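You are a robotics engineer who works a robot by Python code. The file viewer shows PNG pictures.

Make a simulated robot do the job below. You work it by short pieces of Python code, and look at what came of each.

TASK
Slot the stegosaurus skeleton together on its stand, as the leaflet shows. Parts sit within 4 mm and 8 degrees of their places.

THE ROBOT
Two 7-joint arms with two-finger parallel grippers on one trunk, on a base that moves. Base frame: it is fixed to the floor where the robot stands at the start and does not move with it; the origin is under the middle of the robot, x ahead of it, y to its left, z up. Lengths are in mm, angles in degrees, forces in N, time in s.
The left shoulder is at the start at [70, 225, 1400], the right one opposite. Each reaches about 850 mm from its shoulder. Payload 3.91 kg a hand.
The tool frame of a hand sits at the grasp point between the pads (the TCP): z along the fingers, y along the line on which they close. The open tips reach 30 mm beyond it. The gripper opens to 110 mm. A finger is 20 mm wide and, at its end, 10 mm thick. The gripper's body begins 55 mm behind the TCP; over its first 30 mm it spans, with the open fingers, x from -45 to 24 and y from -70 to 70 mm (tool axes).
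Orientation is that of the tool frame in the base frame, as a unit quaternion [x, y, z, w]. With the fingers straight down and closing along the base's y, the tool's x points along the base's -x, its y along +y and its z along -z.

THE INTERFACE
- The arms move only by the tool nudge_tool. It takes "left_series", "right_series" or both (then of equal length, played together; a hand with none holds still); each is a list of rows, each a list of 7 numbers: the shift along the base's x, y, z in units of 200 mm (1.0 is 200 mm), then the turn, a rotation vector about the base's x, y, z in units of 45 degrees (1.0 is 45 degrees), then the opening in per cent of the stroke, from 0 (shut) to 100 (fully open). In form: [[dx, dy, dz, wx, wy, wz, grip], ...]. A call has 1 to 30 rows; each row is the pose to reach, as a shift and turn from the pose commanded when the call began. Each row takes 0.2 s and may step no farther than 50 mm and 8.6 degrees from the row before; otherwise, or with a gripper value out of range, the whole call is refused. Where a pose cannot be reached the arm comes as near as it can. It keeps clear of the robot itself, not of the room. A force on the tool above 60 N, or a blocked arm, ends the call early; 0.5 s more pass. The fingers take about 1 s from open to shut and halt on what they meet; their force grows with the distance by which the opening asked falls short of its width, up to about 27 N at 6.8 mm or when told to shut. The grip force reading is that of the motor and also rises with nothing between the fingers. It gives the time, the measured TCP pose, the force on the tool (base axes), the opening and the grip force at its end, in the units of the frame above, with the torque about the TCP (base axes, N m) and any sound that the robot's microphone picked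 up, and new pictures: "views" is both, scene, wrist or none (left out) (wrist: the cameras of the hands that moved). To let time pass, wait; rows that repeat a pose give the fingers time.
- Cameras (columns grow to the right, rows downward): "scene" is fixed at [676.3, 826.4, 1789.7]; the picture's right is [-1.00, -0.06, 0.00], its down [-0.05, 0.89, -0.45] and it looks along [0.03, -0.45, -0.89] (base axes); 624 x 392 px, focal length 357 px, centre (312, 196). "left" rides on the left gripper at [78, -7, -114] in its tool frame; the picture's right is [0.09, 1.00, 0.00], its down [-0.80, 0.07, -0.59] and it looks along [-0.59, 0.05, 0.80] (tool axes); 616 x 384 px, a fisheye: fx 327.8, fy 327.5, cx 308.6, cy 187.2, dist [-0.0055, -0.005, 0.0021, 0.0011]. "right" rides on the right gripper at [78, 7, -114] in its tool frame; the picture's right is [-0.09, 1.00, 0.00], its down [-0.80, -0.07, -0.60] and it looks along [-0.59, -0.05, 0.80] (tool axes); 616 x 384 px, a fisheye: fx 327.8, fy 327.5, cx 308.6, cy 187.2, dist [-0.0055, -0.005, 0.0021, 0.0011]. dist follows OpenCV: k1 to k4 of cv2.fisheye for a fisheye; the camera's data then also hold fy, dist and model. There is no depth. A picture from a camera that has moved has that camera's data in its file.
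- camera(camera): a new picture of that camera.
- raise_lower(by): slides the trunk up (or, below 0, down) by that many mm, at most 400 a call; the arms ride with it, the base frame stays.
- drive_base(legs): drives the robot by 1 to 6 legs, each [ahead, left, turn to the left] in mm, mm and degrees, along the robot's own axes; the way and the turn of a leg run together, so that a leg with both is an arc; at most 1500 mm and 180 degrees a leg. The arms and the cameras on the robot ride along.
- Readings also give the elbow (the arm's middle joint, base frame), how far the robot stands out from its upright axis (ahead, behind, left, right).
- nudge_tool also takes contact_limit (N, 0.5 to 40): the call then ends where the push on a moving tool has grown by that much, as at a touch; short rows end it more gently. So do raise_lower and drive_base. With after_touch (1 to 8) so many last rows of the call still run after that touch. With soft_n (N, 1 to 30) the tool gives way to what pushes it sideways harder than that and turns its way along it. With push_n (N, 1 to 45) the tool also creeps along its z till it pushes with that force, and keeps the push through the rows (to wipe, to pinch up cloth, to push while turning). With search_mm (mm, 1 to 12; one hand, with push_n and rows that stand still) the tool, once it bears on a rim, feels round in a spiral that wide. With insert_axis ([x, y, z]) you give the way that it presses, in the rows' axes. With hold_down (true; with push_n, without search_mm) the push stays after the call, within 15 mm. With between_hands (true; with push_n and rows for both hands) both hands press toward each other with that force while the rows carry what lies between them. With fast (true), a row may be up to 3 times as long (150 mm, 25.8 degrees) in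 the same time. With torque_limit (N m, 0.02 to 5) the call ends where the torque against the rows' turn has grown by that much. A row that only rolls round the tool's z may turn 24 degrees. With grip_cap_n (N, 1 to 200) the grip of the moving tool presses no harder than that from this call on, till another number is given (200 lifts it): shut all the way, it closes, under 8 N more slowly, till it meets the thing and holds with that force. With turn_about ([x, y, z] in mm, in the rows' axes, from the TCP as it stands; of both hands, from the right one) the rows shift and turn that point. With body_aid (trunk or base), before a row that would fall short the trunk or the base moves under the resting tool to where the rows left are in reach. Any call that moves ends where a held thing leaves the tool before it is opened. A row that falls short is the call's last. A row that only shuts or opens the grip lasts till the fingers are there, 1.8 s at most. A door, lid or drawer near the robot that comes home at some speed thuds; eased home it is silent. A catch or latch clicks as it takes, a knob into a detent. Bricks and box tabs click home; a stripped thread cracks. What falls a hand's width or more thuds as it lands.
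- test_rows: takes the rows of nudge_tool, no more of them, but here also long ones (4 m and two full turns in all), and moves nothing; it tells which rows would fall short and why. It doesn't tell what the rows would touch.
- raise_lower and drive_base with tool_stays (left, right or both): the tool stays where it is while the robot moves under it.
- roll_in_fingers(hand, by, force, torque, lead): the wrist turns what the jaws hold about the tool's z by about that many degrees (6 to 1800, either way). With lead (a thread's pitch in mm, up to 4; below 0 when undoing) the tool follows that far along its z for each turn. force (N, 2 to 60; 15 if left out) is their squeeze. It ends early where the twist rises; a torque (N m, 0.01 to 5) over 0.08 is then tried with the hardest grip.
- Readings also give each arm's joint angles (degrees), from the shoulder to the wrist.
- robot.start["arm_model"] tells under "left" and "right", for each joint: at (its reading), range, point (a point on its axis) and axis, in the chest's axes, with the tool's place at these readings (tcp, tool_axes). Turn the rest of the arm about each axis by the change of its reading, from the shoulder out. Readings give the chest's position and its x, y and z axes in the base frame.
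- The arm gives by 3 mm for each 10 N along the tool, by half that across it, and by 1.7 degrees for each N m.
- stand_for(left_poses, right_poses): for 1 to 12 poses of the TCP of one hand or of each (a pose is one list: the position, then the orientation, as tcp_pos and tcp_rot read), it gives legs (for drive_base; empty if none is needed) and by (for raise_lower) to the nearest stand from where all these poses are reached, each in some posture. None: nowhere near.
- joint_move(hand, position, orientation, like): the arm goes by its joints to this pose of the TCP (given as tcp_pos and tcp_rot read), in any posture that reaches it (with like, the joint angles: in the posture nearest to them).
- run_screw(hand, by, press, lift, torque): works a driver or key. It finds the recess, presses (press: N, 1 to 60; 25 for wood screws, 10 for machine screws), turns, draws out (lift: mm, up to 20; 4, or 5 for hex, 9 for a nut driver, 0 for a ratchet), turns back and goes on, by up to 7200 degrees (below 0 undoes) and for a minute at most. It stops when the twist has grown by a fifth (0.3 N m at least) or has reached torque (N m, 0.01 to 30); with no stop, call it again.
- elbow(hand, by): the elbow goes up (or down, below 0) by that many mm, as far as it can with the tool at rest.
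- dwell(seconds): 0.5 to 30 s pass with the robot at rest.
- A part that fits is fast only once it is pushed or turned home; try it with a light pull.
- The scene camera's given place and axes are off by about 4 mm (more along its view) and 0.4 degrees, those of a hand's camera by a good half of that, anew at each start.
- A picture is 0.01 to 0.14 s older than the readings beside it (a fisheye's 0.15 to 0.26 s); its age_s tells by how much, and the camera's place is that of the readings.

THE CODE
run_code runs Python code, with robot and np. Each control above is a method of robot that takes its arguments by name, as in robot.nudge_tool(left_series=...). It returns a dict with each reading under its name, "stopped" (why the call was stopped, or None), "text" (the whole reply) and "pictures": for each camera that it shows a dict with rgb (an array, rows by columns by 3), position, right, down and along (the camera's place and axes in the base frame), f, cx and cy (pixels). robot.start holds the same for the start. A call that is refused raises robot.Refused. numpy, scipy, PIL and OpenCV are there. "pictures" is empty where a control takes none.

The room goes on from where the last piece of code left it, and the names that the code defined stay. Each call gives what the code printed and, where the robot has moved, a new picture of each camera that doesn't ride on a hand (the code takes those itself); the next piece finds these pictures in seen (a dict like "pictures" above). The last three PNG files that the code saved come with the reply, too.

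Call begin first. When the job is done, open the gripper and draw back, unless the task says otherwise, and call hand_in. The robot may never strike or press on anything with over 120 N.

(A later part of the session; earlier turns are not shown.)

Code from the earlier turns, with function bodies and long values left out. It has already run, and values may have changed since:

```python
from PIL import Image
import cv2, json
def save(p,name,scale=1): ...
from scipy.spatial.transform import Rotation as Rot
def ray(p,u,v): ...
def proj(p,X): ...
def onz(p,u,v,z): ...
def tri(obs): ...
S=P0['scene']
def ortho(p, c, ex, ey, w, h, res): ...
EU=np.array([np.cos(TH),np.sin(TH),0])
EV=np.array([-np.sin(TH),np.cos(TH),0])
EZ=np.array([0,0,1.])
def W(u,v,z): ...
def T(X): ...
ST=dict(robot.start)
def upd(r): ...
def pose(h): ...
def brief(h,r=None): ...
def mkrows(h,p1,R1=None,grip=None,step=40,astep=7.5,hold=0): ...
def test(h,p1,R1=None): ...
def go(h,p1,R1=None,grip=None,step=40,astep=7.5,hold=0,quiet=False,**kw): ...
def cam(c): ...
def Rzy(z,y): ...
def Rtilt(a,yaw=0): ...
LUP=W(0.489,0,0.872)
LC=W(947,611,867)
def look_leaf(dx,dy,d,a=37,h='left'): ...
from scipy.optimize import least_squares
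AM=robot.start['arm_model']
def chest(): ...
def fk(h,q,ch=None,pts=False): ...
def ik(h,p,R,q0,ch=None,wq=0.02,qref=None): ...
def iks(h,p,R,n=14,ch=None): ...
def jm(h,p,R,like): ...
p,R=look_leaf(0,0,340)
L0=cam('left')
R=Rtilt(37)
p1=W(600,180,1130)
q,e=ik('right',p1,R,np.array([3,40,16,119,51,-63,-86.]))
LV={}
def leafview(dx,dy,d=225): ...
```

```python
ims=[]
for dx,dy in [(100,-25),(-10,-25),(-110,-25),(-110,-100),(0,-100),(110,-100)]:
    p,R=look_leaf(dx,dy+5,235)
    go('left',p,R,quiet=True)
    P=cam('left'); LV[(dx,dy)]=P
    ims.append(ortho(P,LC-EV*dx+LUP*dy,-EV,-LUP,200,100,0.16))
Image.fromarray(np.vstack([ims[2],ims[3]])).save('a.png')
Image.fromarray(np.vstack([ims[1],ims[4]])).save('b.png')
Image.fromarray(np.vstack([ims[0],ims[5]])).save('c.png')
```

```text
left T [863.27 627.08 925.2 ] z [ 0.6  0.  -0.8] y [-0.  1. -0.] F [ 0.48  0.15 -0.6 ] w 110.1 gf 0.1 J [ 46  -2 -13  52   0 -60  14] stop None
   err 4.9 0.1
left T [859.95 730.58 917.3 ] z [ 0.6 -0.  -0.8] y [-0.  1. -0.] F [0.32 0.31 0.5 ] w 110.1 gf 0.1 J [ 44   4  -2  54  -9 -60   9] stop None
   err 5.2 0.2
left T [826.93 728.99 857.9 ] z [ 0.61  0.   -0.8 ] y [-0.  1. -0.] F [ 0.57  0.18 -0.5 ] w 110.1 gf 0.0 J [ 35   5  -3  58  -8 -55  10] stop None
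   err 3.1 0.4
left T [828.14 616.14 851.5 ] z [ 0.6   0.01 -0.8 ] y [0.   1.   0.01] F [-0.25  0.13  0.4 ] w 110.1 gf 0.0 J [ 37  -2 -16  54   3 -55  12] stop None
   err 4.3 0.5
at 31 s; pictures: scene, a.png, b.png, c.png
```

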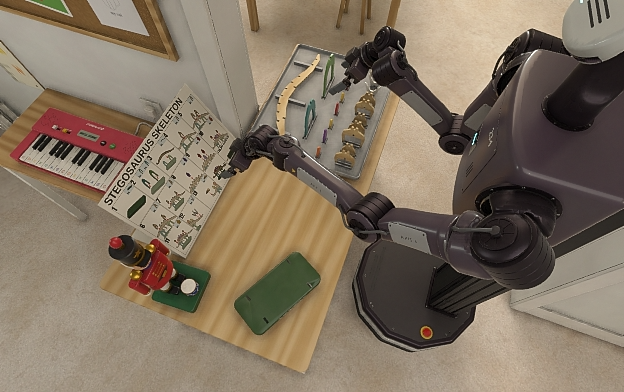

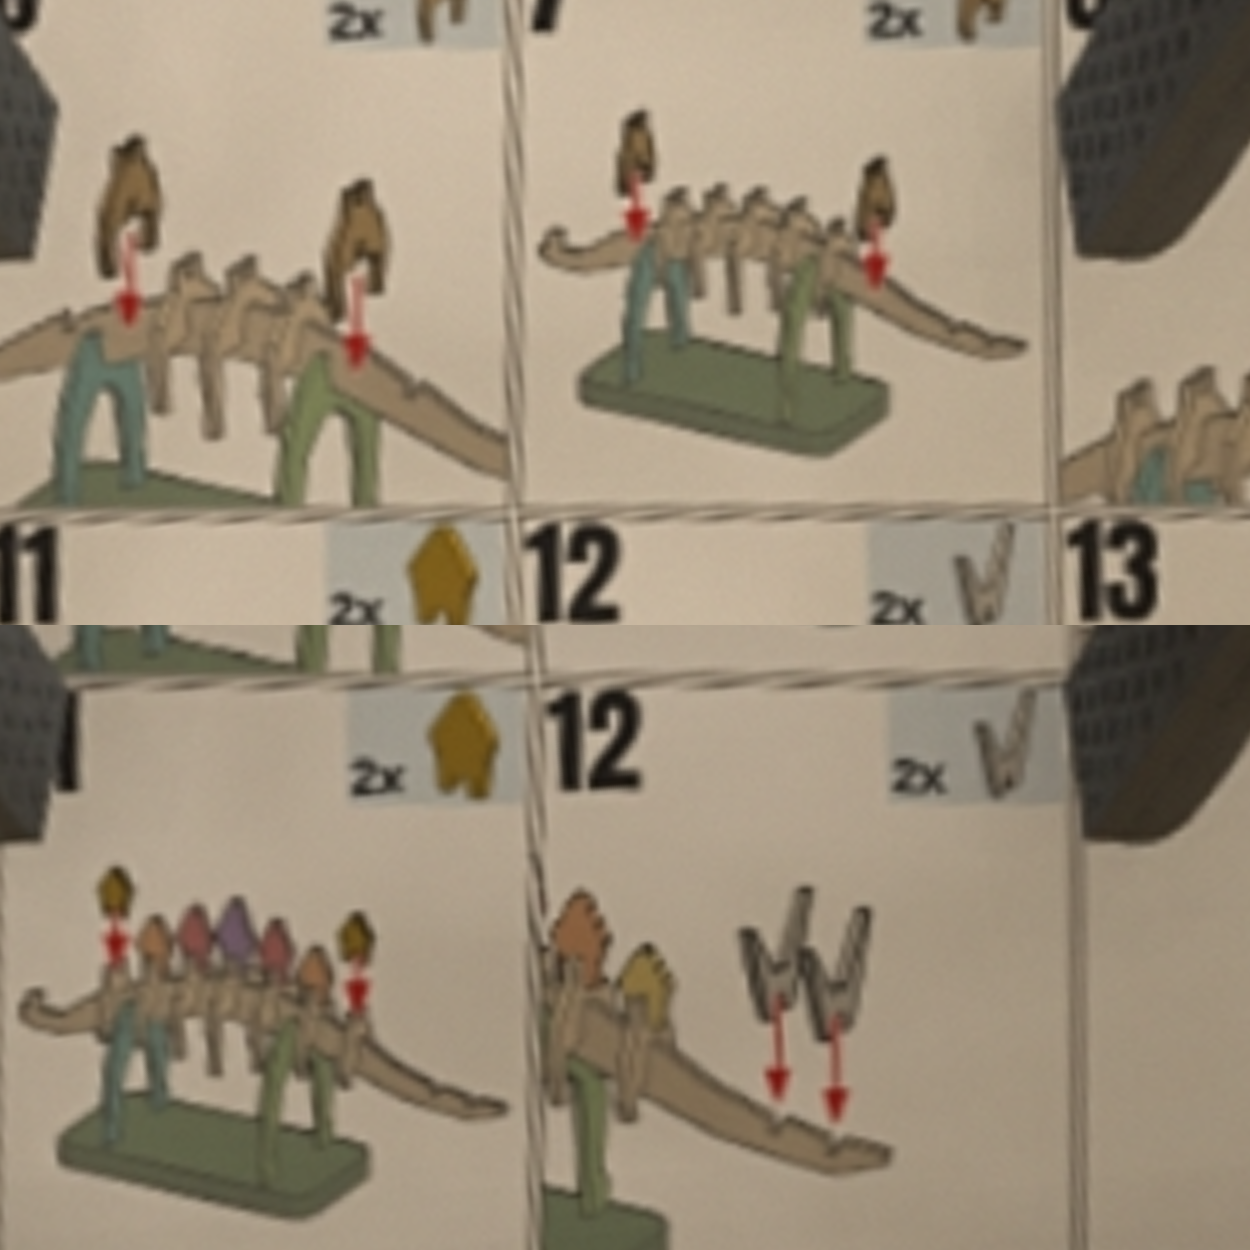

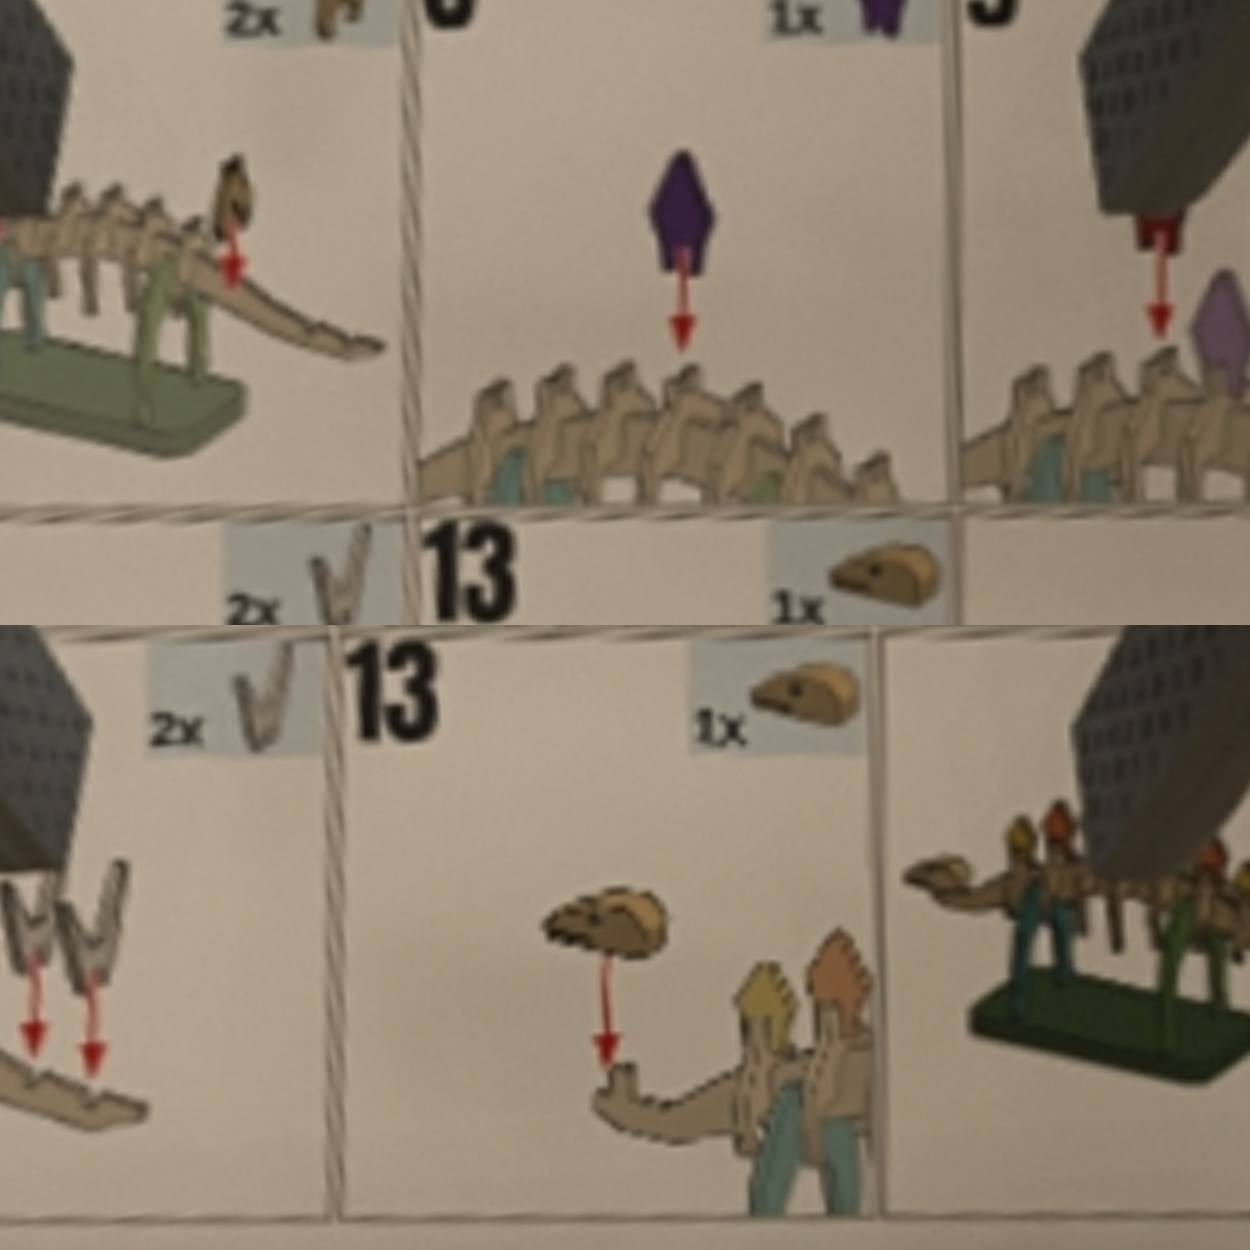

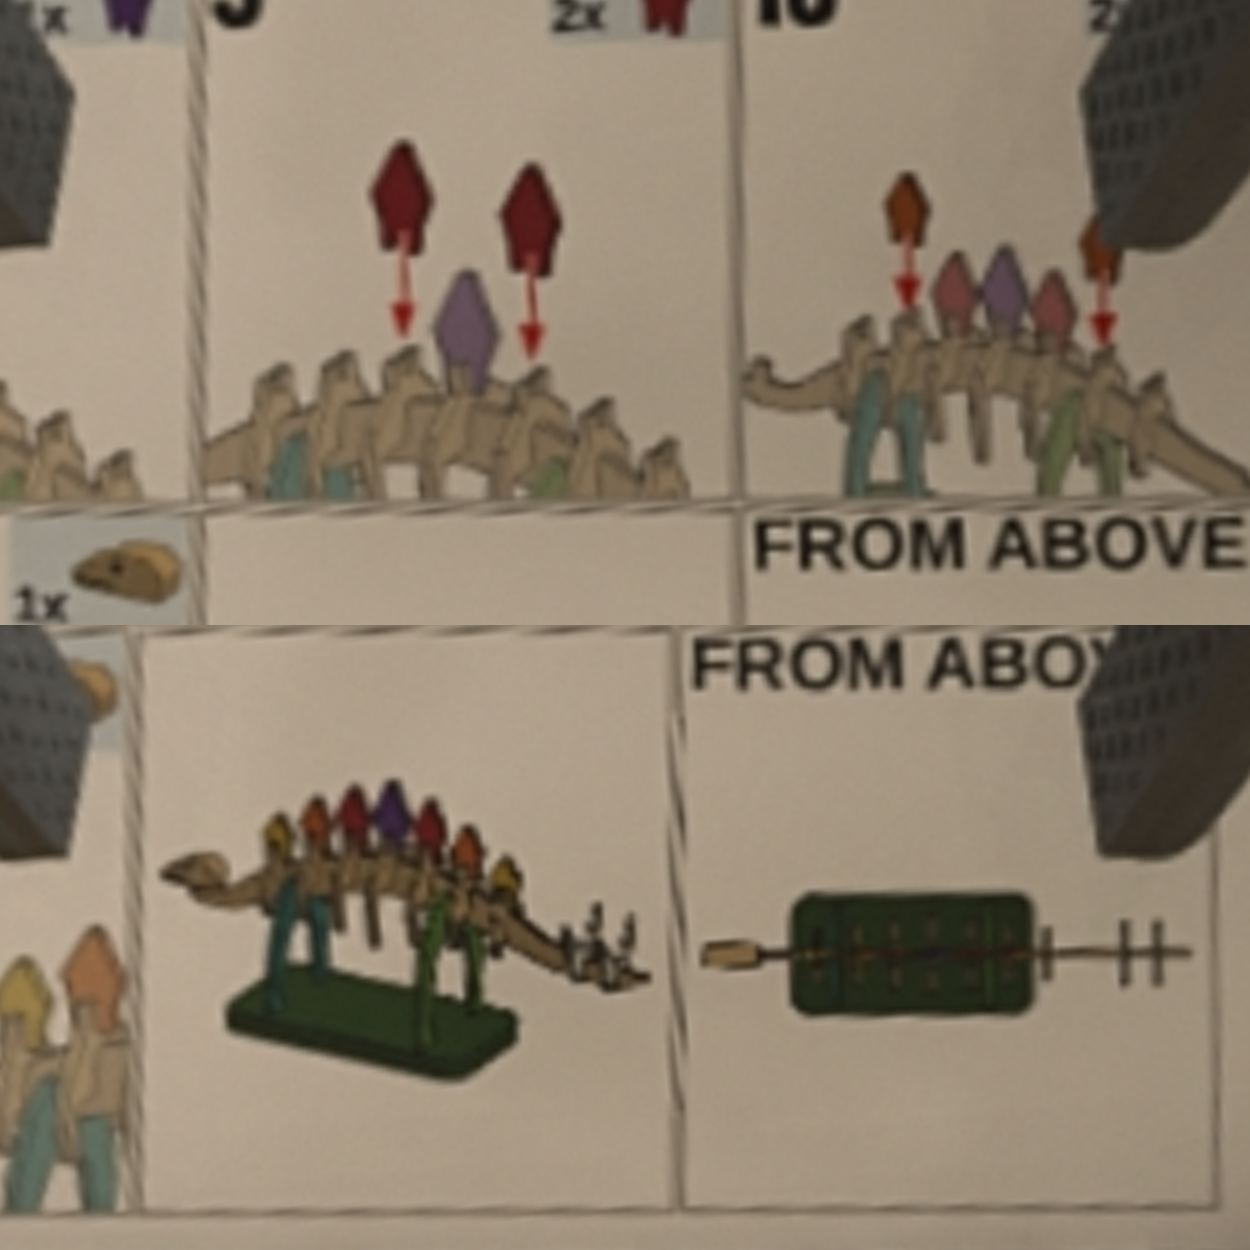

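```python
import pickle
go('left',W(680,600,960),Rtilt(30))
go('left',W(560,780,900),Rtilt(0))
A=cam('left'); save(A,'a.png',2)
go('right',W(560,220,980),Rtilt(10))
go('right',W(540,220,900),Rtilt(0))
B=cam('right'); save(B,'b.png',2)
print(ST['text'])
```

```text
left T [676.09 599.89 961.9 ] z [ 0.5  -0.   -0.87] y [0. 1. 0.] F [ 0.13 -0.07  0.3 ] w 110.1 gf 0.0 J [ 19   5 -23 103  15 -91   8] stop None
   err 4.3 0.1
left T [637.45 657.72 940.  ] z [ 0.34 -0.   -0.94] y [ 0.  1. -0.] F [-0.44  0.39  0.6 ] w 110.1 gf 0.1 J [  14   -4   -1  106  -25 -100   24] stop None
   err 150.2 19.9
right T [590.42 190.29 980.3 ] z [ 0.51 -0.   -0.86] y [-0.  1. -0.] F [-0.57 -0.18  0.  ] w 110.1 gf 0.0 J [   7   14   -6  120   63 -101  -51] stop None
   err 42.5 20.4
right T [589.14 190.72 980.2 ] z [ 0.5  -0.   -0.87] y [-0.  1. -0.] F [0.1  0.03 0.  ] w 110.1 gf 0.1 J [   7   14   -7  120   62 -102  -50] stop None
   err 98.5 29.8
t: 36.0
left_tcp_pos: [804.2, 438.3, 940.3]
left_tcp_rot: [0.148, 0.973, -0.026, 0.172]
left_ft_force: [0.6, 0.0, 0.4]
left_ft_torque: [-0.01, -0.01, 0.03]
left_grip_width: 110.1
left_grip_force: 0.1
left_joint angles: [13.5, -4.0, -0.8, 105.5, -24.6, -99.8, 24.3]
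left_elbow: [448.3, 581.0, 963.9]
right_tcp_pos: [619.2, 6.9, 980.2]
right_tcp_rot: [0.145, 0.956, -0.04, 0.254]
right_ft_force: [0.1, 0.0, 0.0]
right_ft_torque: [0.03, 0.02, 0.01]
right_grip_width: 110.1
right_grip_force: 0.1
right_joint angles: [7.3, 14.2, -6.7, 120.0, 62.3, -101.5, -50.1]
right_elbow: [264.5, 114.7, 964.6]
right hand out of reach, approached as far as the arm can: row 1 (row 1: the arm would meet the robot's body; short by 20.0 mm and 6.0 degrees)
right joints allow a turn about the tool's z of: [0.0, -160.0]
trunk travel left (down, up): [-745.0, 195.0]
robot x, y, heading: [233.8, 436.8, -17.1]
stands out: [568.0, 265.0, 283.0, 365.0]
chest position: [237.3, 433.3, 1250.9]
chest axes: [[0.9555, -0.2949, -0.0033], [0.2949, 0.9555, 0.0005], [0.003, -0.0015, 1.0]]
at 36 s; pictures: scene, a.png, b.png
```

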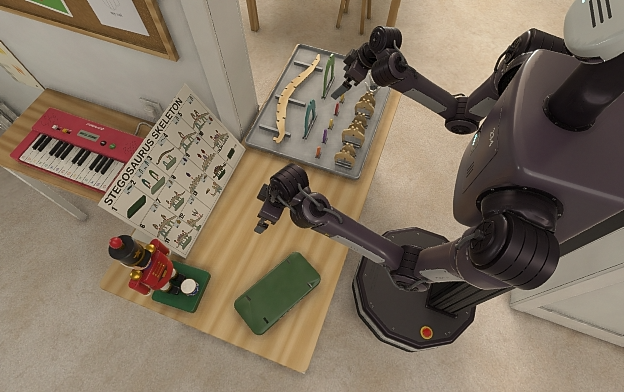

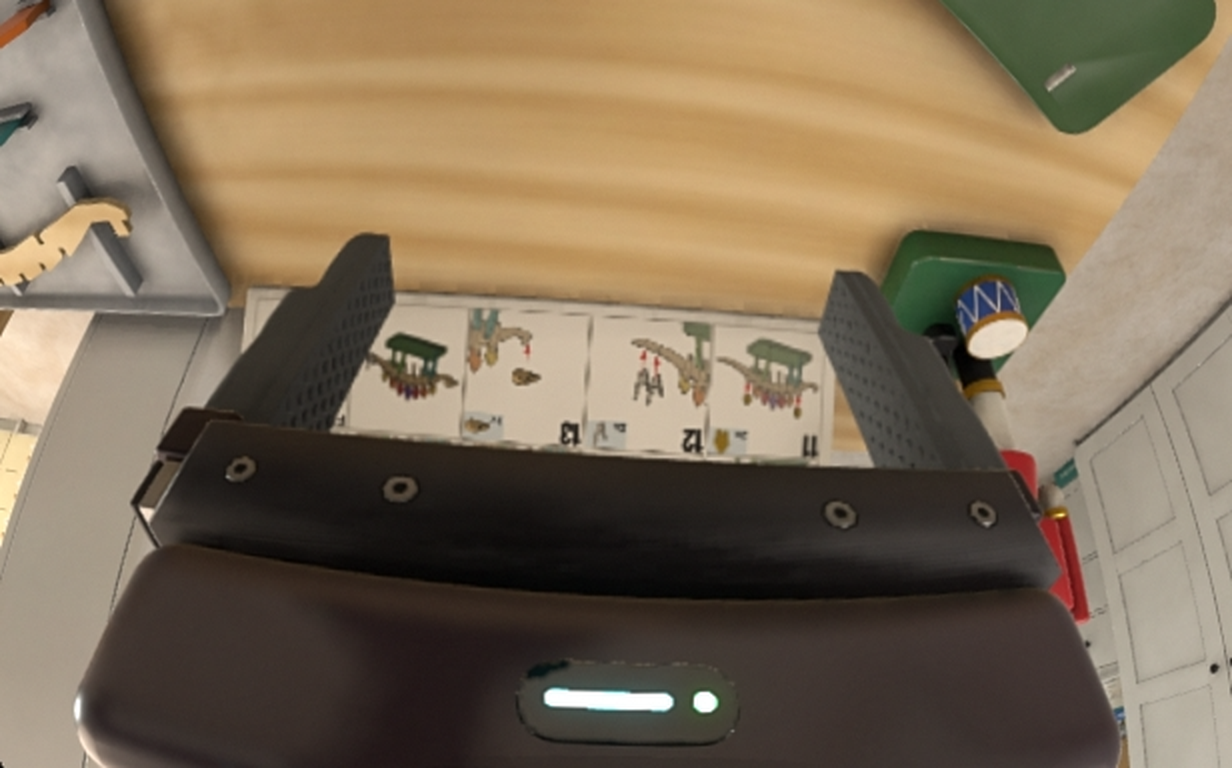

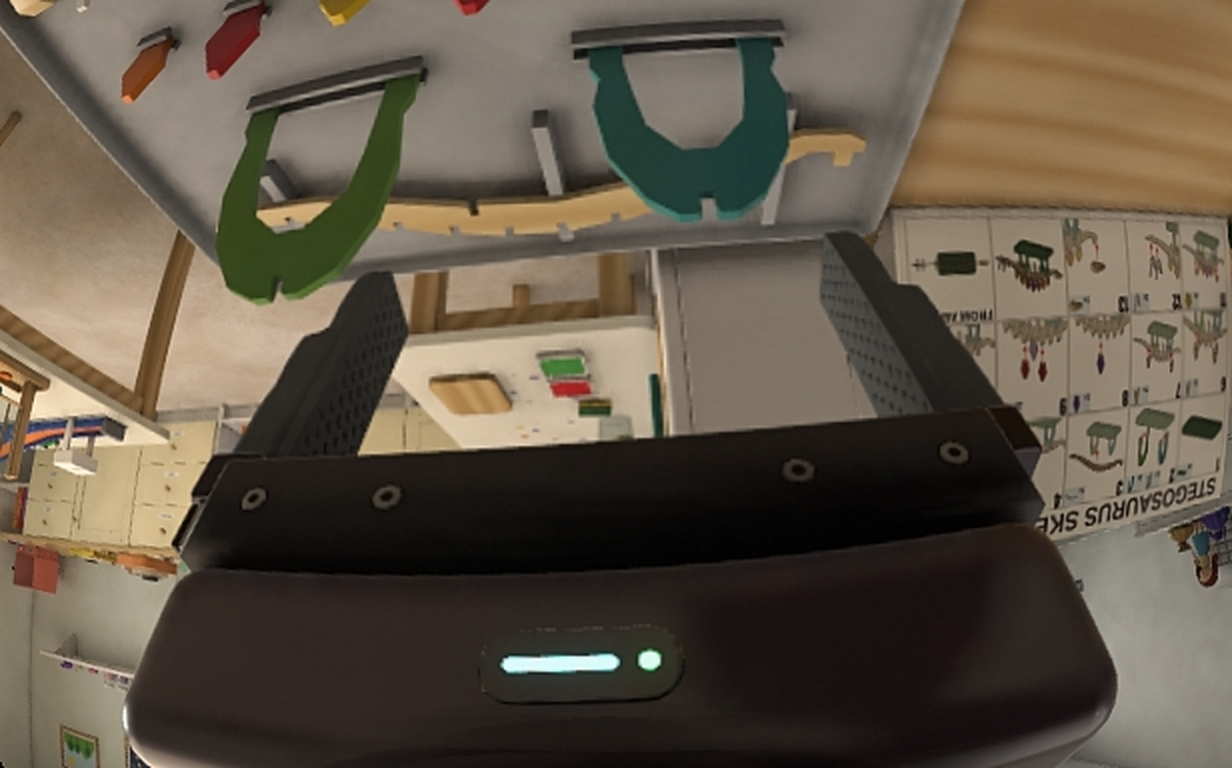

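```python
r=upd(robot.raise_lower(by=185,tool_stays='both')); brief('left'); brief('right'); print(ST['chest position'])
go('left',W(540,780,900),Rtilt(0))
A=cam('left'); save(A,'a.png',2)
go('right',W(520,220,940),Rtilt(0))
B=cam('right'); save(B,'b.png',2)
print(ST['text'])
```

```text
left T [637.21 658.16 939.8 ] z [ 0.34 -0.   -0.94] y [0. 1. 0.] F [-1.23 -0.07  0.8 ] w 110.1 gf 0.1 J [ 10   1  -4  99 -27 -89  30] stop None
right T [588.78 190.51 979.7 ] z [ 0.5  -0.   -0.87] y [-0.    1.   -0.01] F [-0.16 -0.15 -0.6 ] w 110.1 gf 0.0 J [  4  -6   4 114  64 -86 -69] stop None
[236.0, 433.0, 1316.5]
left T [599.08 710.28 924.3 ] z [ 0.2   0.   -0.98] y [-0.  1.  0.] F [0.1  0.03 0.8 ] w 110.1 gf 0.0 J [  7  -4   9 102 -31 -97  21] stop None
   err 94.6 11.8
right T [562.52 202.86 965.6 ] z [ 0.32  0.   -0.95] y [-0.  1.  0.] F [ 0.16  0.15 -0.4 ] w 110.1 gf 0.2 J [   3   14  -10  113   66 -101  -52] stop None
   err 52.5 18.6
t: 39.6
left_tcp_pos: [783.4, 499.7, 924.5]
left_tcp_rot: [0.149, 0.984, -0.015, 0.102]
left_ft_force: [-0.2, -0.1, 0.2]
left_ft_torque: [0.01, 0.02, -0.02]
left_grip_width: 110.1
left_grip_force: 0.0
left_joint angles: [6.9, -4.2, 8.7, 101.5, -30.6, -96.8, 21.3]
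left_elbow: [410.9, 593.6, 1022.3]
right_tcp_pos: [597.4, 26.4, 965.6]
right_tcp_rot: [0.147, 0.976, -0.023, 0.16]
right_ft_force: [0.2, 0.1, -0.4]
right_ft_torque: [-0.02, 0.01, -0.03]
right_grip_width: 110.1
right_grip_force: 0.2
right_joint angles: [3.2, 13.7, -10.2, 112.6, 66.4, -101.3, -52.2]
right_elbow: [246.5, 123.5, 1026.3]
right hand out of reach, approached as far as the arm can: row 2 (row 2: the arm would meet the robot's body; short by 11.0 mm and 4.0 degrees)
right joints allow a turn about the tool's z of: [0.0, -170.0]
trunk travel left (down, up): [-811.0, 129.0]
robot x, y, heading: [233.8, 436.8, -17.1]
stands out: [540.0, 265.0, 300.0, 355.0]
chest position: [236.0, 433.3, 1316.5]
chest axes: [[0.9555, -0.2949, -0.0032], [0.2949, 0.9555, 0.0], [0.0031, -0.0009, 1.0]]
at 40 s; pictures: scene, a.png, b.png
```

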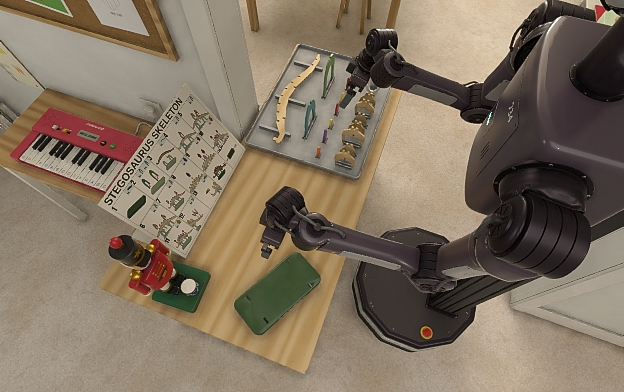

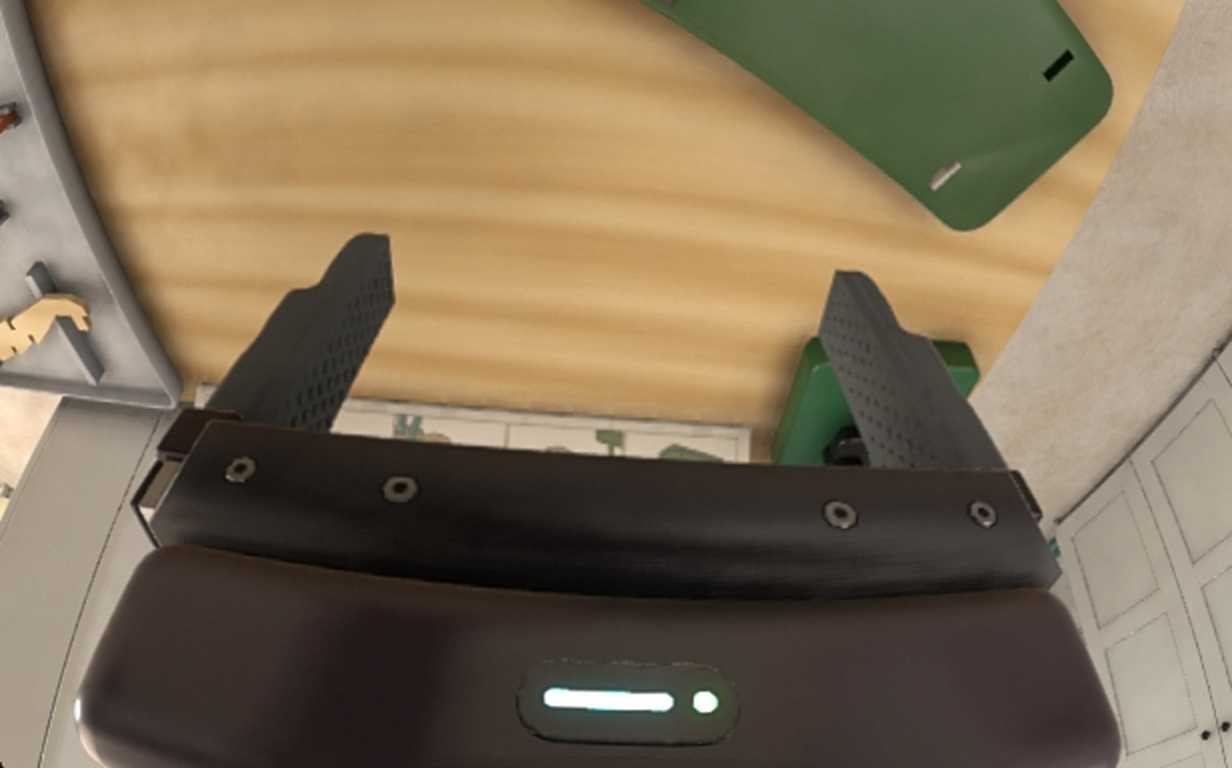

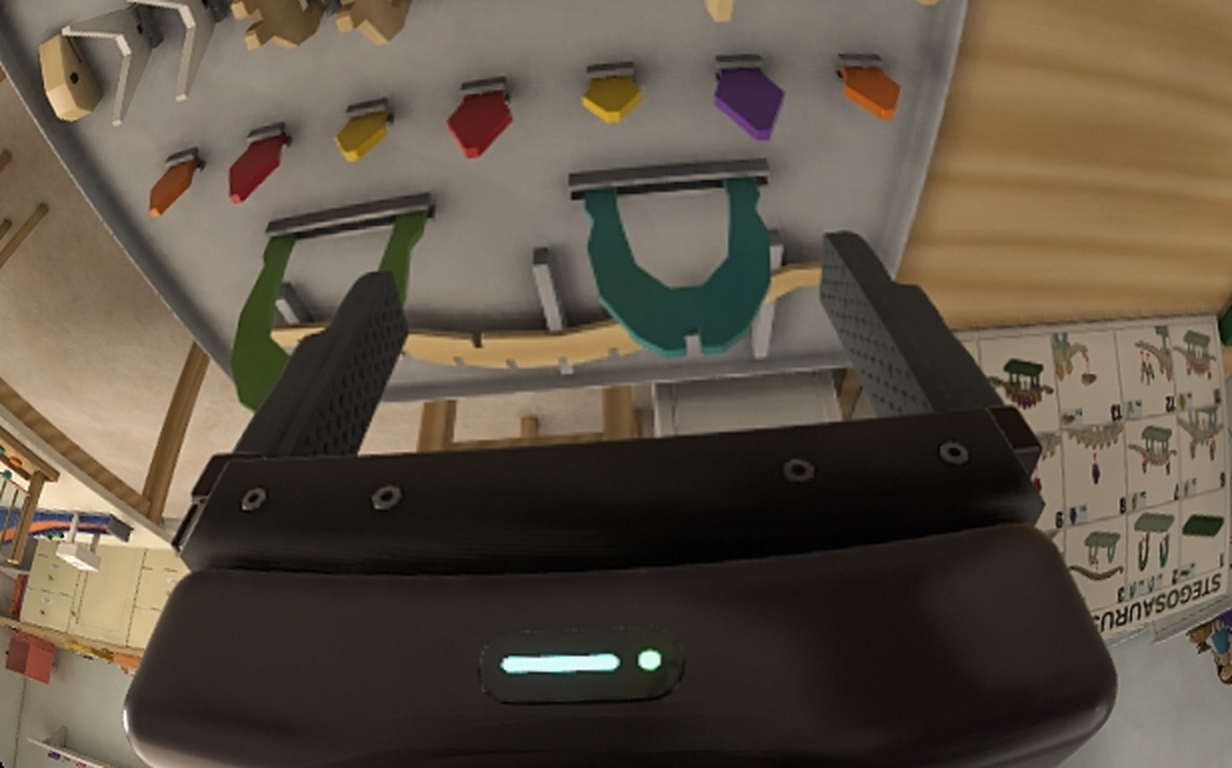

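```python
r=upd(robot.raise_lower(by=110)); print(ST['chest position'])
for h in ['left','right']:
    r=upd(robot.elbow(hand=h,by=200)); brief(h); print(T(ST[h+'_elbow']), [l for l in r['text'].split('\n') if 'elbow' in l and '_elbow' not in l])
go('left',W(540,780,900),Rtilt(0))
A=cam('left'); save(A,'a.png',2)
go('right',W(520,220,940),Rtilt(0))
B=cam('right'); save(B,'b.png',2)
print(ST['text'])
```

```text
[235.6, 432.9, 1425.4]
left T [ 598.29  708.78 1034.5 ] z [ 0.2   0.   -0.98] y [-0.  1.  0.] F [-0.22  0.04  0.3 ] w 110.1 gf 0.0 J [ 10  -7  15  99 -52 -98  36] stop None
[ 233.52  675.71 1134.3 ] []
right T [ 562.7   201.97 1073.8 ] z [ 0.32  0.   -0.95] y [-0.  1.  0.] F [0.42 0.34 0.5 ] w 110.1 gf 0.0 J [   3   14  -11  113   67 -102  -52] stop None
[ 198.26  187.33 1134.2 ] []
left T [537.81 778.87 901.5 ] z [-0.   -0.01 -1.  ] y [-0.    1.   -0.01] F [0.16 0.15 0.6 ] w 110.1 gf 0.1 J [  4   4  17  82 -52 -86  35] stop None
   err 2.9 0.4
right T [520.31 221.03 938.7 ] z [-0.  0. -1.] y [0. 1. 0.] F [-0.54  0.04 -0.3 ] w 110.1 gf 0.0 J [  2   5  -9  92  63 -96 -53] stop None
   err 1.7 0.3
t: 45.7
left_tcp_pos: [745.5, 584.0, 901.6]
left_tcp_rot: [0.15, 0.989, -0.004, -0.002]
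left_ft_force: [0.0, 0.2, 0.5]
left_ft_torque: [-0.01, 0.01, -0.04]
left_grip_width: 110.1
left_grip_force: 0.1
left_joint angles: [4.4, 4.2, 16.9, 82.2, -52.5, -86.1, 35.2]
left_elbow: [415.7, 644.0, 1130.3]
right_tcp_pos: [562.5, 56.3, 938.7]
right_tcp_rot: [0.152, 0.988, 0.001, -0.002]
right_ft_force: [-0.5, 0.2, -0.3]
right_ft_torque: [0.02, 0.0, 0.03]
right_grip_width: 110.1
right_grip_force: 0.0
right_joint angles: [1.8, 5.4, -9.2, 92.1, 62.6, -96.3, -52.9]
right_elbow: [249.8, 165.9, 1128.4]
right joints allow a turn about the tool's z of: [10.0, -230.0]
trunk travel left (down, up): [-921.0, 19.0]
robot x, y, heading: [233.8, 436.8, -17.1]
stands out: [499.0, 265.0, 390.0, 335.0]
chest position: [236.6, 434.3, 1425.5]
chest axes: [[0.9555, -0.2949, -0.0032], [0.2949, 0.9555, -0.0004], [0.0032, -0.0005, 1.0]]
at 46 s; pictures: scene, a.png, b.png
```

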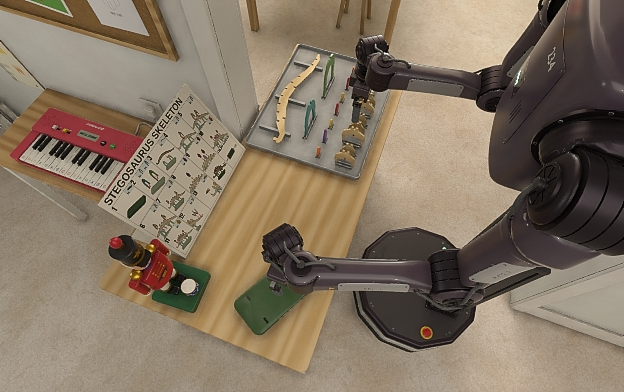

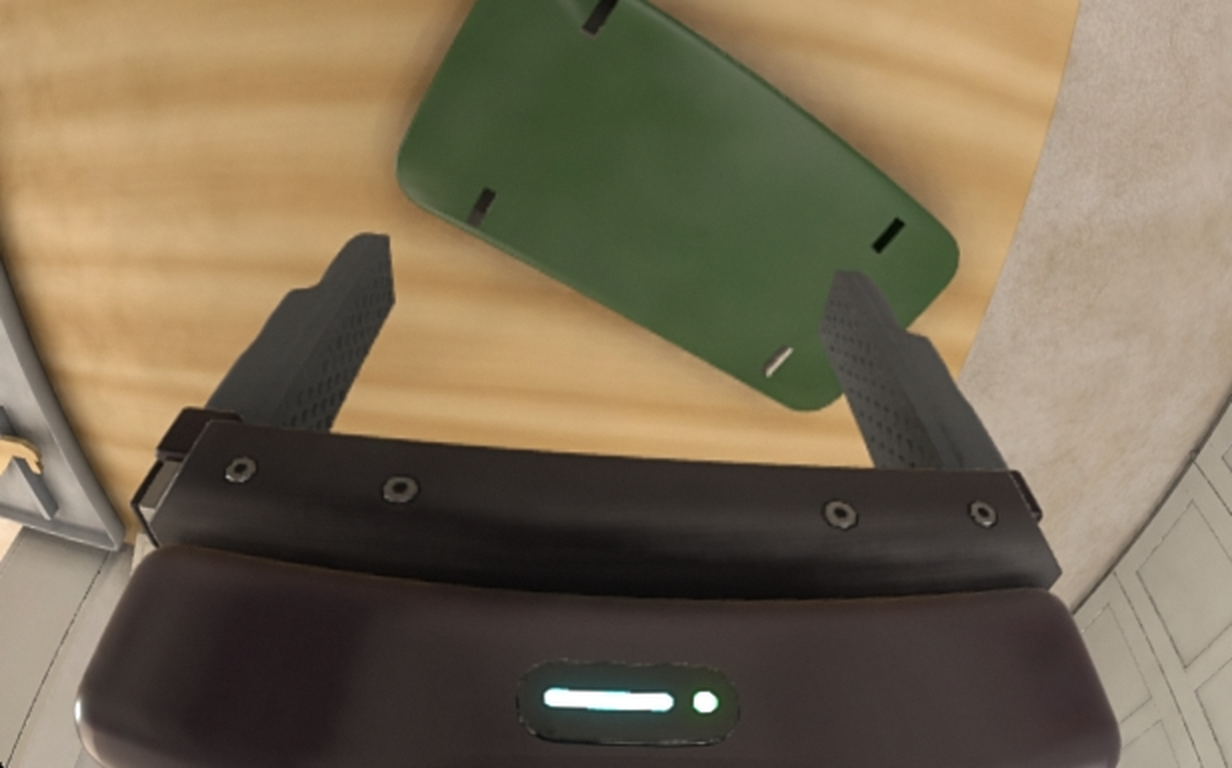

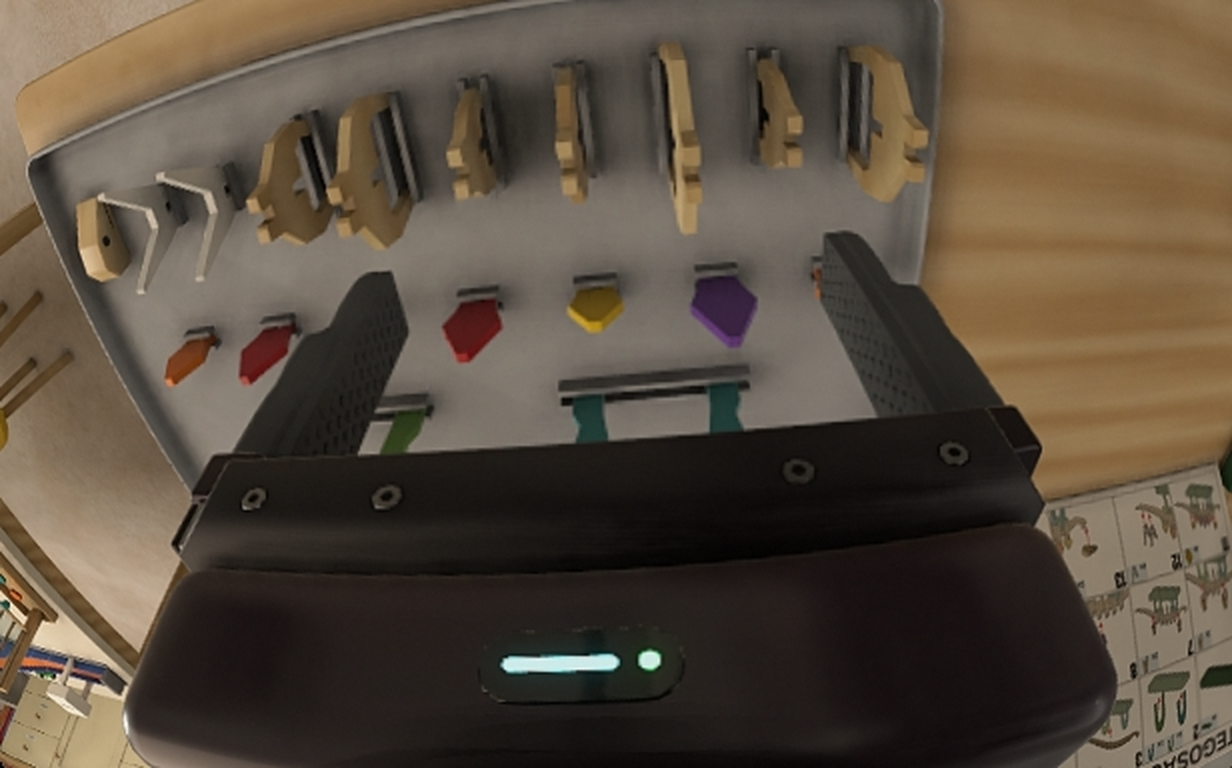

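```python
def family(h,p,R,ch=None):
    rg=np.array(AM[h]['range']); M=R.as_matrix(); s=1 if h=='left' else -1
    for j2 in [10,30,50,70,90,110,130]:
        best=[]
        for q0 in [[10,j2,-20*s,100,-50*s,-70,60*s],[-30,j2,0,110,-50*s,10,130*s],[60,j2,-70*s,90,-60*s,-20,110*s]]:
            def f(q):
                pp,RR=fk(h,q,ch)
                return np.r_[pp-p,200*cv2.Rodrigues(RR@M.T)[0].ravel(),0.3*(q[1]-j2)]
            so=least_squares(f,np.array(q0,float),bounds=(rg[:,0]+1,rg[:,1]-1),max_nfev=40)
            if np.linalg.norm(so.fun)<1.5 and not any(np.abs(so.x-b).max()<3 for b in best): best.append(so.x)
        for b in best: print('  ',b.round(),T(fk(h,b,ch,pts=True)[3]).round())
for pp in [W(560,220,830),W(560,220,1020),W(650,100,950),W(560,400,1000)]:
    print(T(pp)); family('right',pp,Rtilt(0))
```

```text
[560. 220. 830.]
   [  9.  10.   0.  65. -33. -72.  30.] [ 230.  208. 1138.]
   [ 26.  29. -38.  57. -59. -45.  79.] [ 293.  126. 1190.]
   [ 28.  30. -42.  57. -60. -42.  82.] [ 299.  122. 1196.]
[ 560.  220. 1020.]
   [   7.   10.   -8.   99.   37. -108.  -29.] [ 220.  210. 1135.]
[650. 100. 950.]
   [ 26.  10.  18.  61. -19. -88.  -1.] [ 309.  202. 1170.]
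   [ 42.  29. -15.  40. -74. -57.  63.] [ 352.  118. 1241.]
   [ 42.  30. -18.  40. -74. -54.  65.] [ 354.  116. 1245.]
[ 560.  400. 1000.]
   [  26.    7.  -49.   81.   82. -114.  -36.] [ 303.  237. 1161.]
at 46 s; pictures: none, as the robot has not moved
```

```python
ch0=(W(97,484,1443),np.stack([EU,EV,EZ],1))
def minbend(h,p,R,ch):
    rg=np.array(AM[h]['range']); M=R.as_matrix(); s=1 if h=='left' else -1; out=[]
    for q0 in [[10,10,-20*s,100,-50*s,-70,60*s],[10,10,20*s,100,50*s,-70,-30*s]]:
        def f(q):
            pp,RR=fk(h,q,ch)
            return np.r_[pp-p,200*cv2.Rodrigues(RR@M.T)[0].ravel(),0.02*q[5],0.005*q[4]]
        so=least_squares(f,np.array(q0,float),bounds=(rg[:,0]+2,rg[:,1]-2),max_nfev=60)
        if np.linalg.norm(so.fun[:6])<1.5: out.append(so.x.round().astype(int))
    return out
for z in [830,950,1030]:
  for du in [300,380,460,540]:
    for dv in [-150,0,150]:
        print(z,du,dv,minbend('right',W(162+du,259+dv,z),Rtilt(0),ch0))
```

```text
830 300 -150 [array([  25,  -20,   63,   70,   55,  -51, -108]), array([ 12,  49, -41,  71, -53, -30,  80])]
830 300 0 [array([ -3, -21,  16,  79,  47, -63, -61]), array([ 11,  35, -42,  78, -54, -48,  89])]
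830 300 150 [array([ -5, -21,  -9,  72,  49, -61, -37]), array([ 23,  19, -60,  70, -55, -53, 105])]
830 380 -150 [array([ 21,  -7,  36,  56,  41, -63, -71]), array([ 21,  34, -27,  50, -56, -40,  62])]
830 380 0 [array([ 16, -20,  25,  61,  51, -57, -66]), array([ 22,  25, -39,  59, -55, -48,  79])]
830 380 150 [array([ 11, -21,  -3,  55,  44, -61, -32]), array([ 32,  11, -57,  51, -54, -48,  96])]
830 460 -150 [array([ 47,   6,  50,  11,  43, -40, -73]), array([ 43,  20, -24,  12, -42, -41,  36])]
830 460 0 [array([ 31, -11,  21,  37,  39, -57, -47]), array([ 42,  15, -49,  28, -52, -37,  72])]
830 460 150 [array([ 30,  -7, -19,  33,  -9, -64,  28]), array([ 50,  -9, -53,   4, -43, -36,  73])]
830 540 -150 []
830 540 0 []
830 540 150 []
950 300 -150 [array([ -8,  -4,  26, 101,   1, -93, -27]), array([ 11,  62, -33,  94, -71, -29, 100])]
950 300 0 [array([-16,   1,  -1, 107,   5, -92,  -4]), array([-16,  -1,   2, 107,  -6, -92,   5])]
950 300 150 [array([ -8,   4, -27, 101,   2, -93,  25]), array([ -8,   4, -26, 101,  -1, -93,  28])]
950 380 -150 [array([ 17,   2,  12,  73,  82, -89, -94]), array([ 14,  10,  29,  73, -82, -89,  51])]
950 380 0 [array([  0,   0,  -1,  93,   3, -93,  -2]), array([  0,   0,   2,  93, -11, -93,   8])]
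950 380 150 [array([  5,  -2, -22,  87,   1, -92,  20]), array([  5,  -2, -21,  87,  -2, -92,  23])]
950 460 -150 [array([ 36,  -3,  27,  51,  71, -71, -91]), array([ 35,  31, -16,  49, -76, -54,  69])]
950 460 0 [array([ 31, -15,  13,  57,  78, -70, -82]), array([ 31,  15, -13,  57, -78, -70,  82])]
950 460 150 [array([ 28, -21,  -8,  52,  69, -75, -50]), array([ 38,   4, -29,  50, -72, -69,  93])]
950 540 -150 [array([ 62,   8,  37,   4,  49, -51, -68]), array([ 40,  12,  11,  37, -10, -78,  -6])]
950 540 0 [array([ 50, -11,  23,  27,  58, -61, -62]), array([ 55,  12, -34,  22, -62, -51,  69])]
950 540 150 [array([ 42,  -7, -14,  36, -18, -77,  32]), array([ 58,  -6, -33,  12, -49, -57,  67])]
1030 300 -150 [array([  -7,   -3,   26,  113,    1, -105,  -27]), array([  -6,   -3,   27,  113,   -1, -105,  -26])]
1030 300 0 [array([ -14,    1,   -1,  119,    3, -105,   -2]), array([ -14,    0,    0,  119,   -1, -105,    1])]
1030 300 150 [array([  -6,    3,  -27,  112,    0, -105,   26]), array([  -7,    3,  -26,  112,   -1, -105,   27])]
1030 380 -150 [array([   6,    2,   21,   98,    0, -105,  -21]), array([   6,    2,   22,   98,   -1, -105,  -21])]
1030 380 0 [array([   1,    0,    0,  104,    1, -105,   -1]), array([   1,    0,    1,  104,   -2, -105,    1])]
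1030 380 150 [array([   6,   -2,  -22,   98,    1, -105,   21]), array([   6,   -3,  -21,   98,   -2, -105,   23])]
1030 460 -150 [array([  20,    6,   17,   80,    1, -101,  -19]), array([  20,    6,   17,   80,   -1, -101,  -17])]
1030 460 0 [array([  16,    0,   -1,   86,    3, -103,   -2]), array([  16,    0,    1,   86,   -3, -103,    2])]
1030 460 150 [array([  20,   -6,  -17,   80,    1, -101,   17]), array([  20,   -7,  -16,   80,   -2, -101,   19])]
1030 540 -150 [array([ 55,   3,  20,  31,  70, -74, -84]), array([ 54,  24,  -8,  28, -72, -69,  56])]
1030 540 0 [array([ 48,  -9,   4,  39,  77, -80, -73]), array([ 53,  12, -16,  36, -81, -69,  81])]
1030 540 150 [array([ 48, -20,  -6,  35,  65, -81, -46]), array([ 60,  -2, -32,  26, -74, -62,  91])]
at 46 s; pictures: none, as the robot has not moved
```

```python
print(T(tri([(S,290/2.5,605/2.5),(L0,1212/2,700/2)])[0]), 'pompom')
print(T(tri([(S,471/2.5,717/2.5),(L0,1187/2,55/2)])[0]), 'drum')
print(T(tri([(S,378/2.5,620/2.5),(L0,1172/2,420/2)])[0]), 'epaulet')
PICS=[]
def snap(h,tag=''):
    P=cam(h); P['hand']=h; P['tag']=tag; P['tcp']=np.array(ST[h+'_tcp_pos'],float); P['quat']=np.array(ST[h+'_tcp_rot'],float)
    P['grip']=ST[h+'_grip_width']; P['J']=np.array(ST[h+'_joint angles']); P['base']=list(ST['robot x, y, heading'])
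    PICS.append(P); return P
def Rgen(yaw=0,tilt=0,roll=0,side=0):
    # roll about tool z, tilt forward, side tilt, then yaw about vertical
    return Rot.from_euler('z',yaw,degrees=True)*Rot.from_rotvec(EU*np.radians(side))*Rtilt(tilt)*Rot.from_euler('z',roll,degrees=True)
def ok(h,p1,R1):
    rows=mkrows(h,p1,R1)
    if len(rows)>30: rows=[rows[i] for i in np.linspace(0,len(rows)-1,30).astype(int)]
    r=robot.test_rows(**{h+'_series':rows})
    return r
r=ok('left',W(600,700,900),Rgen(30)); print({k:v for k,v in r.items() if k!='pictures'})
```

```text
[ 851.96  903.72 1108.19] pompom
[795.61 903.27 793.25] drum
[852.38 870.3  974.76] epaulet
{'stopped': None, 'text': 'every row is in reach', 'every row is in reach': ''}
at 46 s; pictures: scene
```

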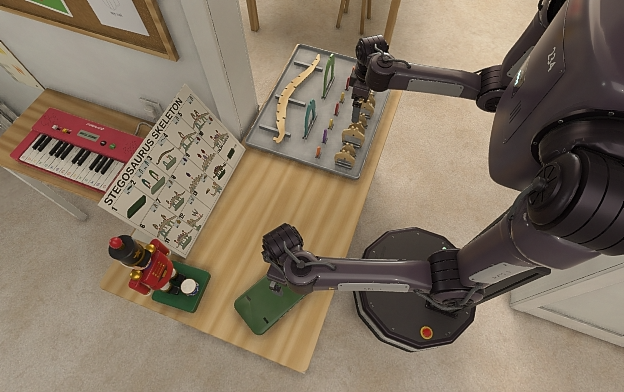

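```python
def reach(h,p1,R1):
    t=ok(h,p1,R1)['text']; return t.startswith('every row'),t
def tour(h,L,tag):
    for (u,v,z,yaw,tilt,roll,side) in L:
        p=W(u,v,z); R=Rgen(yaw,tilt,roll,side)
        o,t=reach(h,p,R)
        if not o: print('skip',(u,v,z,yaw,tilt,roll,side),t[:150]); continue
        go(h,p,R,quiet=True,hold=2); snap(h,tag)
snap('left','cal'); snap('right','cal')
tour('left',[(560,820,860,-28,0,0,0),(590,800,880,30,10,0,0),(620,700,900,0,20,0,0),(700,620,900,0,30,0,0),(720,620,900,0,30,40,0),(720,640,900,0,30,-40,0),
 (700,700,900,-30,30,0,0),(680,560,900,-60,20,0,0),(640,560,900,-90,15,0,0),(660,600,950,-30,35,0,0),(700,560,920,20,35,0,0),(680,640,900,45,25,0,0),(620,720,880,70,10,0,0),(660,620,930,0,45,0,0),(620,620,860,0,30,0,15),(640,660,860,0,30,0,-15)],'cal')
print(len(PICS))
def sheet(Ps,name,cols=3,sc=1):
    ims=[p['rgb'][:260] for p in Ps]
    while len(ims)%cols: ims.append(np.zeros_like(ims[0]))
    im=np.vstack([np.hstack(ims[i:i+cols]) for i in range(0,len(ims),cols)])
    Image.fromarray(cv2.resize(im,None,fx=sc,fy=sc,interpolation=cv2.INTER_AREA if sc<1 else cv2.INTER_CUBIC)).save(name)
sheet(PICS,'a.png',3,0.8)
```

```text
left T [591.12 801.75 877.  ] z [ 0.15  0.09 -0.98] y [-0.5   0.87  0.  ] F [-0.2  -0.69  0.4 ] w 110.1 gf 0.1 J [  6  11   4  76 -21 -72  47] stop None
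   err 3.7 0.2
left T [621.89 697.91 905.8 ] z [ 0.34 -0.   -0.94] y [0.01 1.   0.  ] F [0.48 0.15 0.9 ] w 110.1 gf 0.0 J [  6  15 -12  83 -26 -63  39] stop None
   err 6.4 0.4
left T [698.69 621.49 894.8 ] z [ 0.5  -0.   -0.87] y [-0.01  1.   -0.  ] F [ 0.02 -0.73 -0.2 ] w 110.1 gf 0.0 J [ 20  11 -30  66  -7 -51  37] stop None
   err 5.6 0.4
left T [661.42 603.28 951.9 ] z [ 0.49 -0.29 -0.82] y [ 0.5   0.87 -0.  ] F [-0.07 -0.13 -0.3 ] w 110.1 gf 0.1 J [ 13  18 -21  83 -35 -45  30] stop None
   err 4.0 0.4
left T [695.88 559.24 920.4 ] z [ 0.54  0.2  -0.82] y [-0.35  0.94  0.  ] F [-0.26 -0.18  0.1 ] w 110.1 gf 0.0 J [ 25   3 -46  62  24 -59  43] stop None
   err 4.2 0.3
left T [682.73 639.45 897.6 ] z [ 0.3  0.3 -0.9] y [-0.71  0.71 -0.  ] F [-0.21  0.35  0.1 ] w 110.1 gf 0.0 J [ 25   1 -34  56  29 -68  49] stop None
   err 3.7 0.4
left T [619.77 723.22 884.5 ] z [ 0.06  0.16 -0.98] y [-0.94  0.35  0.  ] F [ 0.66 -0.11  0.3 ] w 110.1 gf 0.0 J [ 15   1 -11  67  30 -78  50] stop None
   err 5.5 0.3
left T [659.11 617.75 928.  ] z [ 0.71 -0.   -0.7 ] y [ 0.01  1.   -0.  ] F [ 0.1   0.03 -0.2 ] w 110.1 gf 0.0 J [  8  19 -38  84  13 -43  32] stop None
   err 3.1 0.4
18
at 76 s; pictures: scene, a.png
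```

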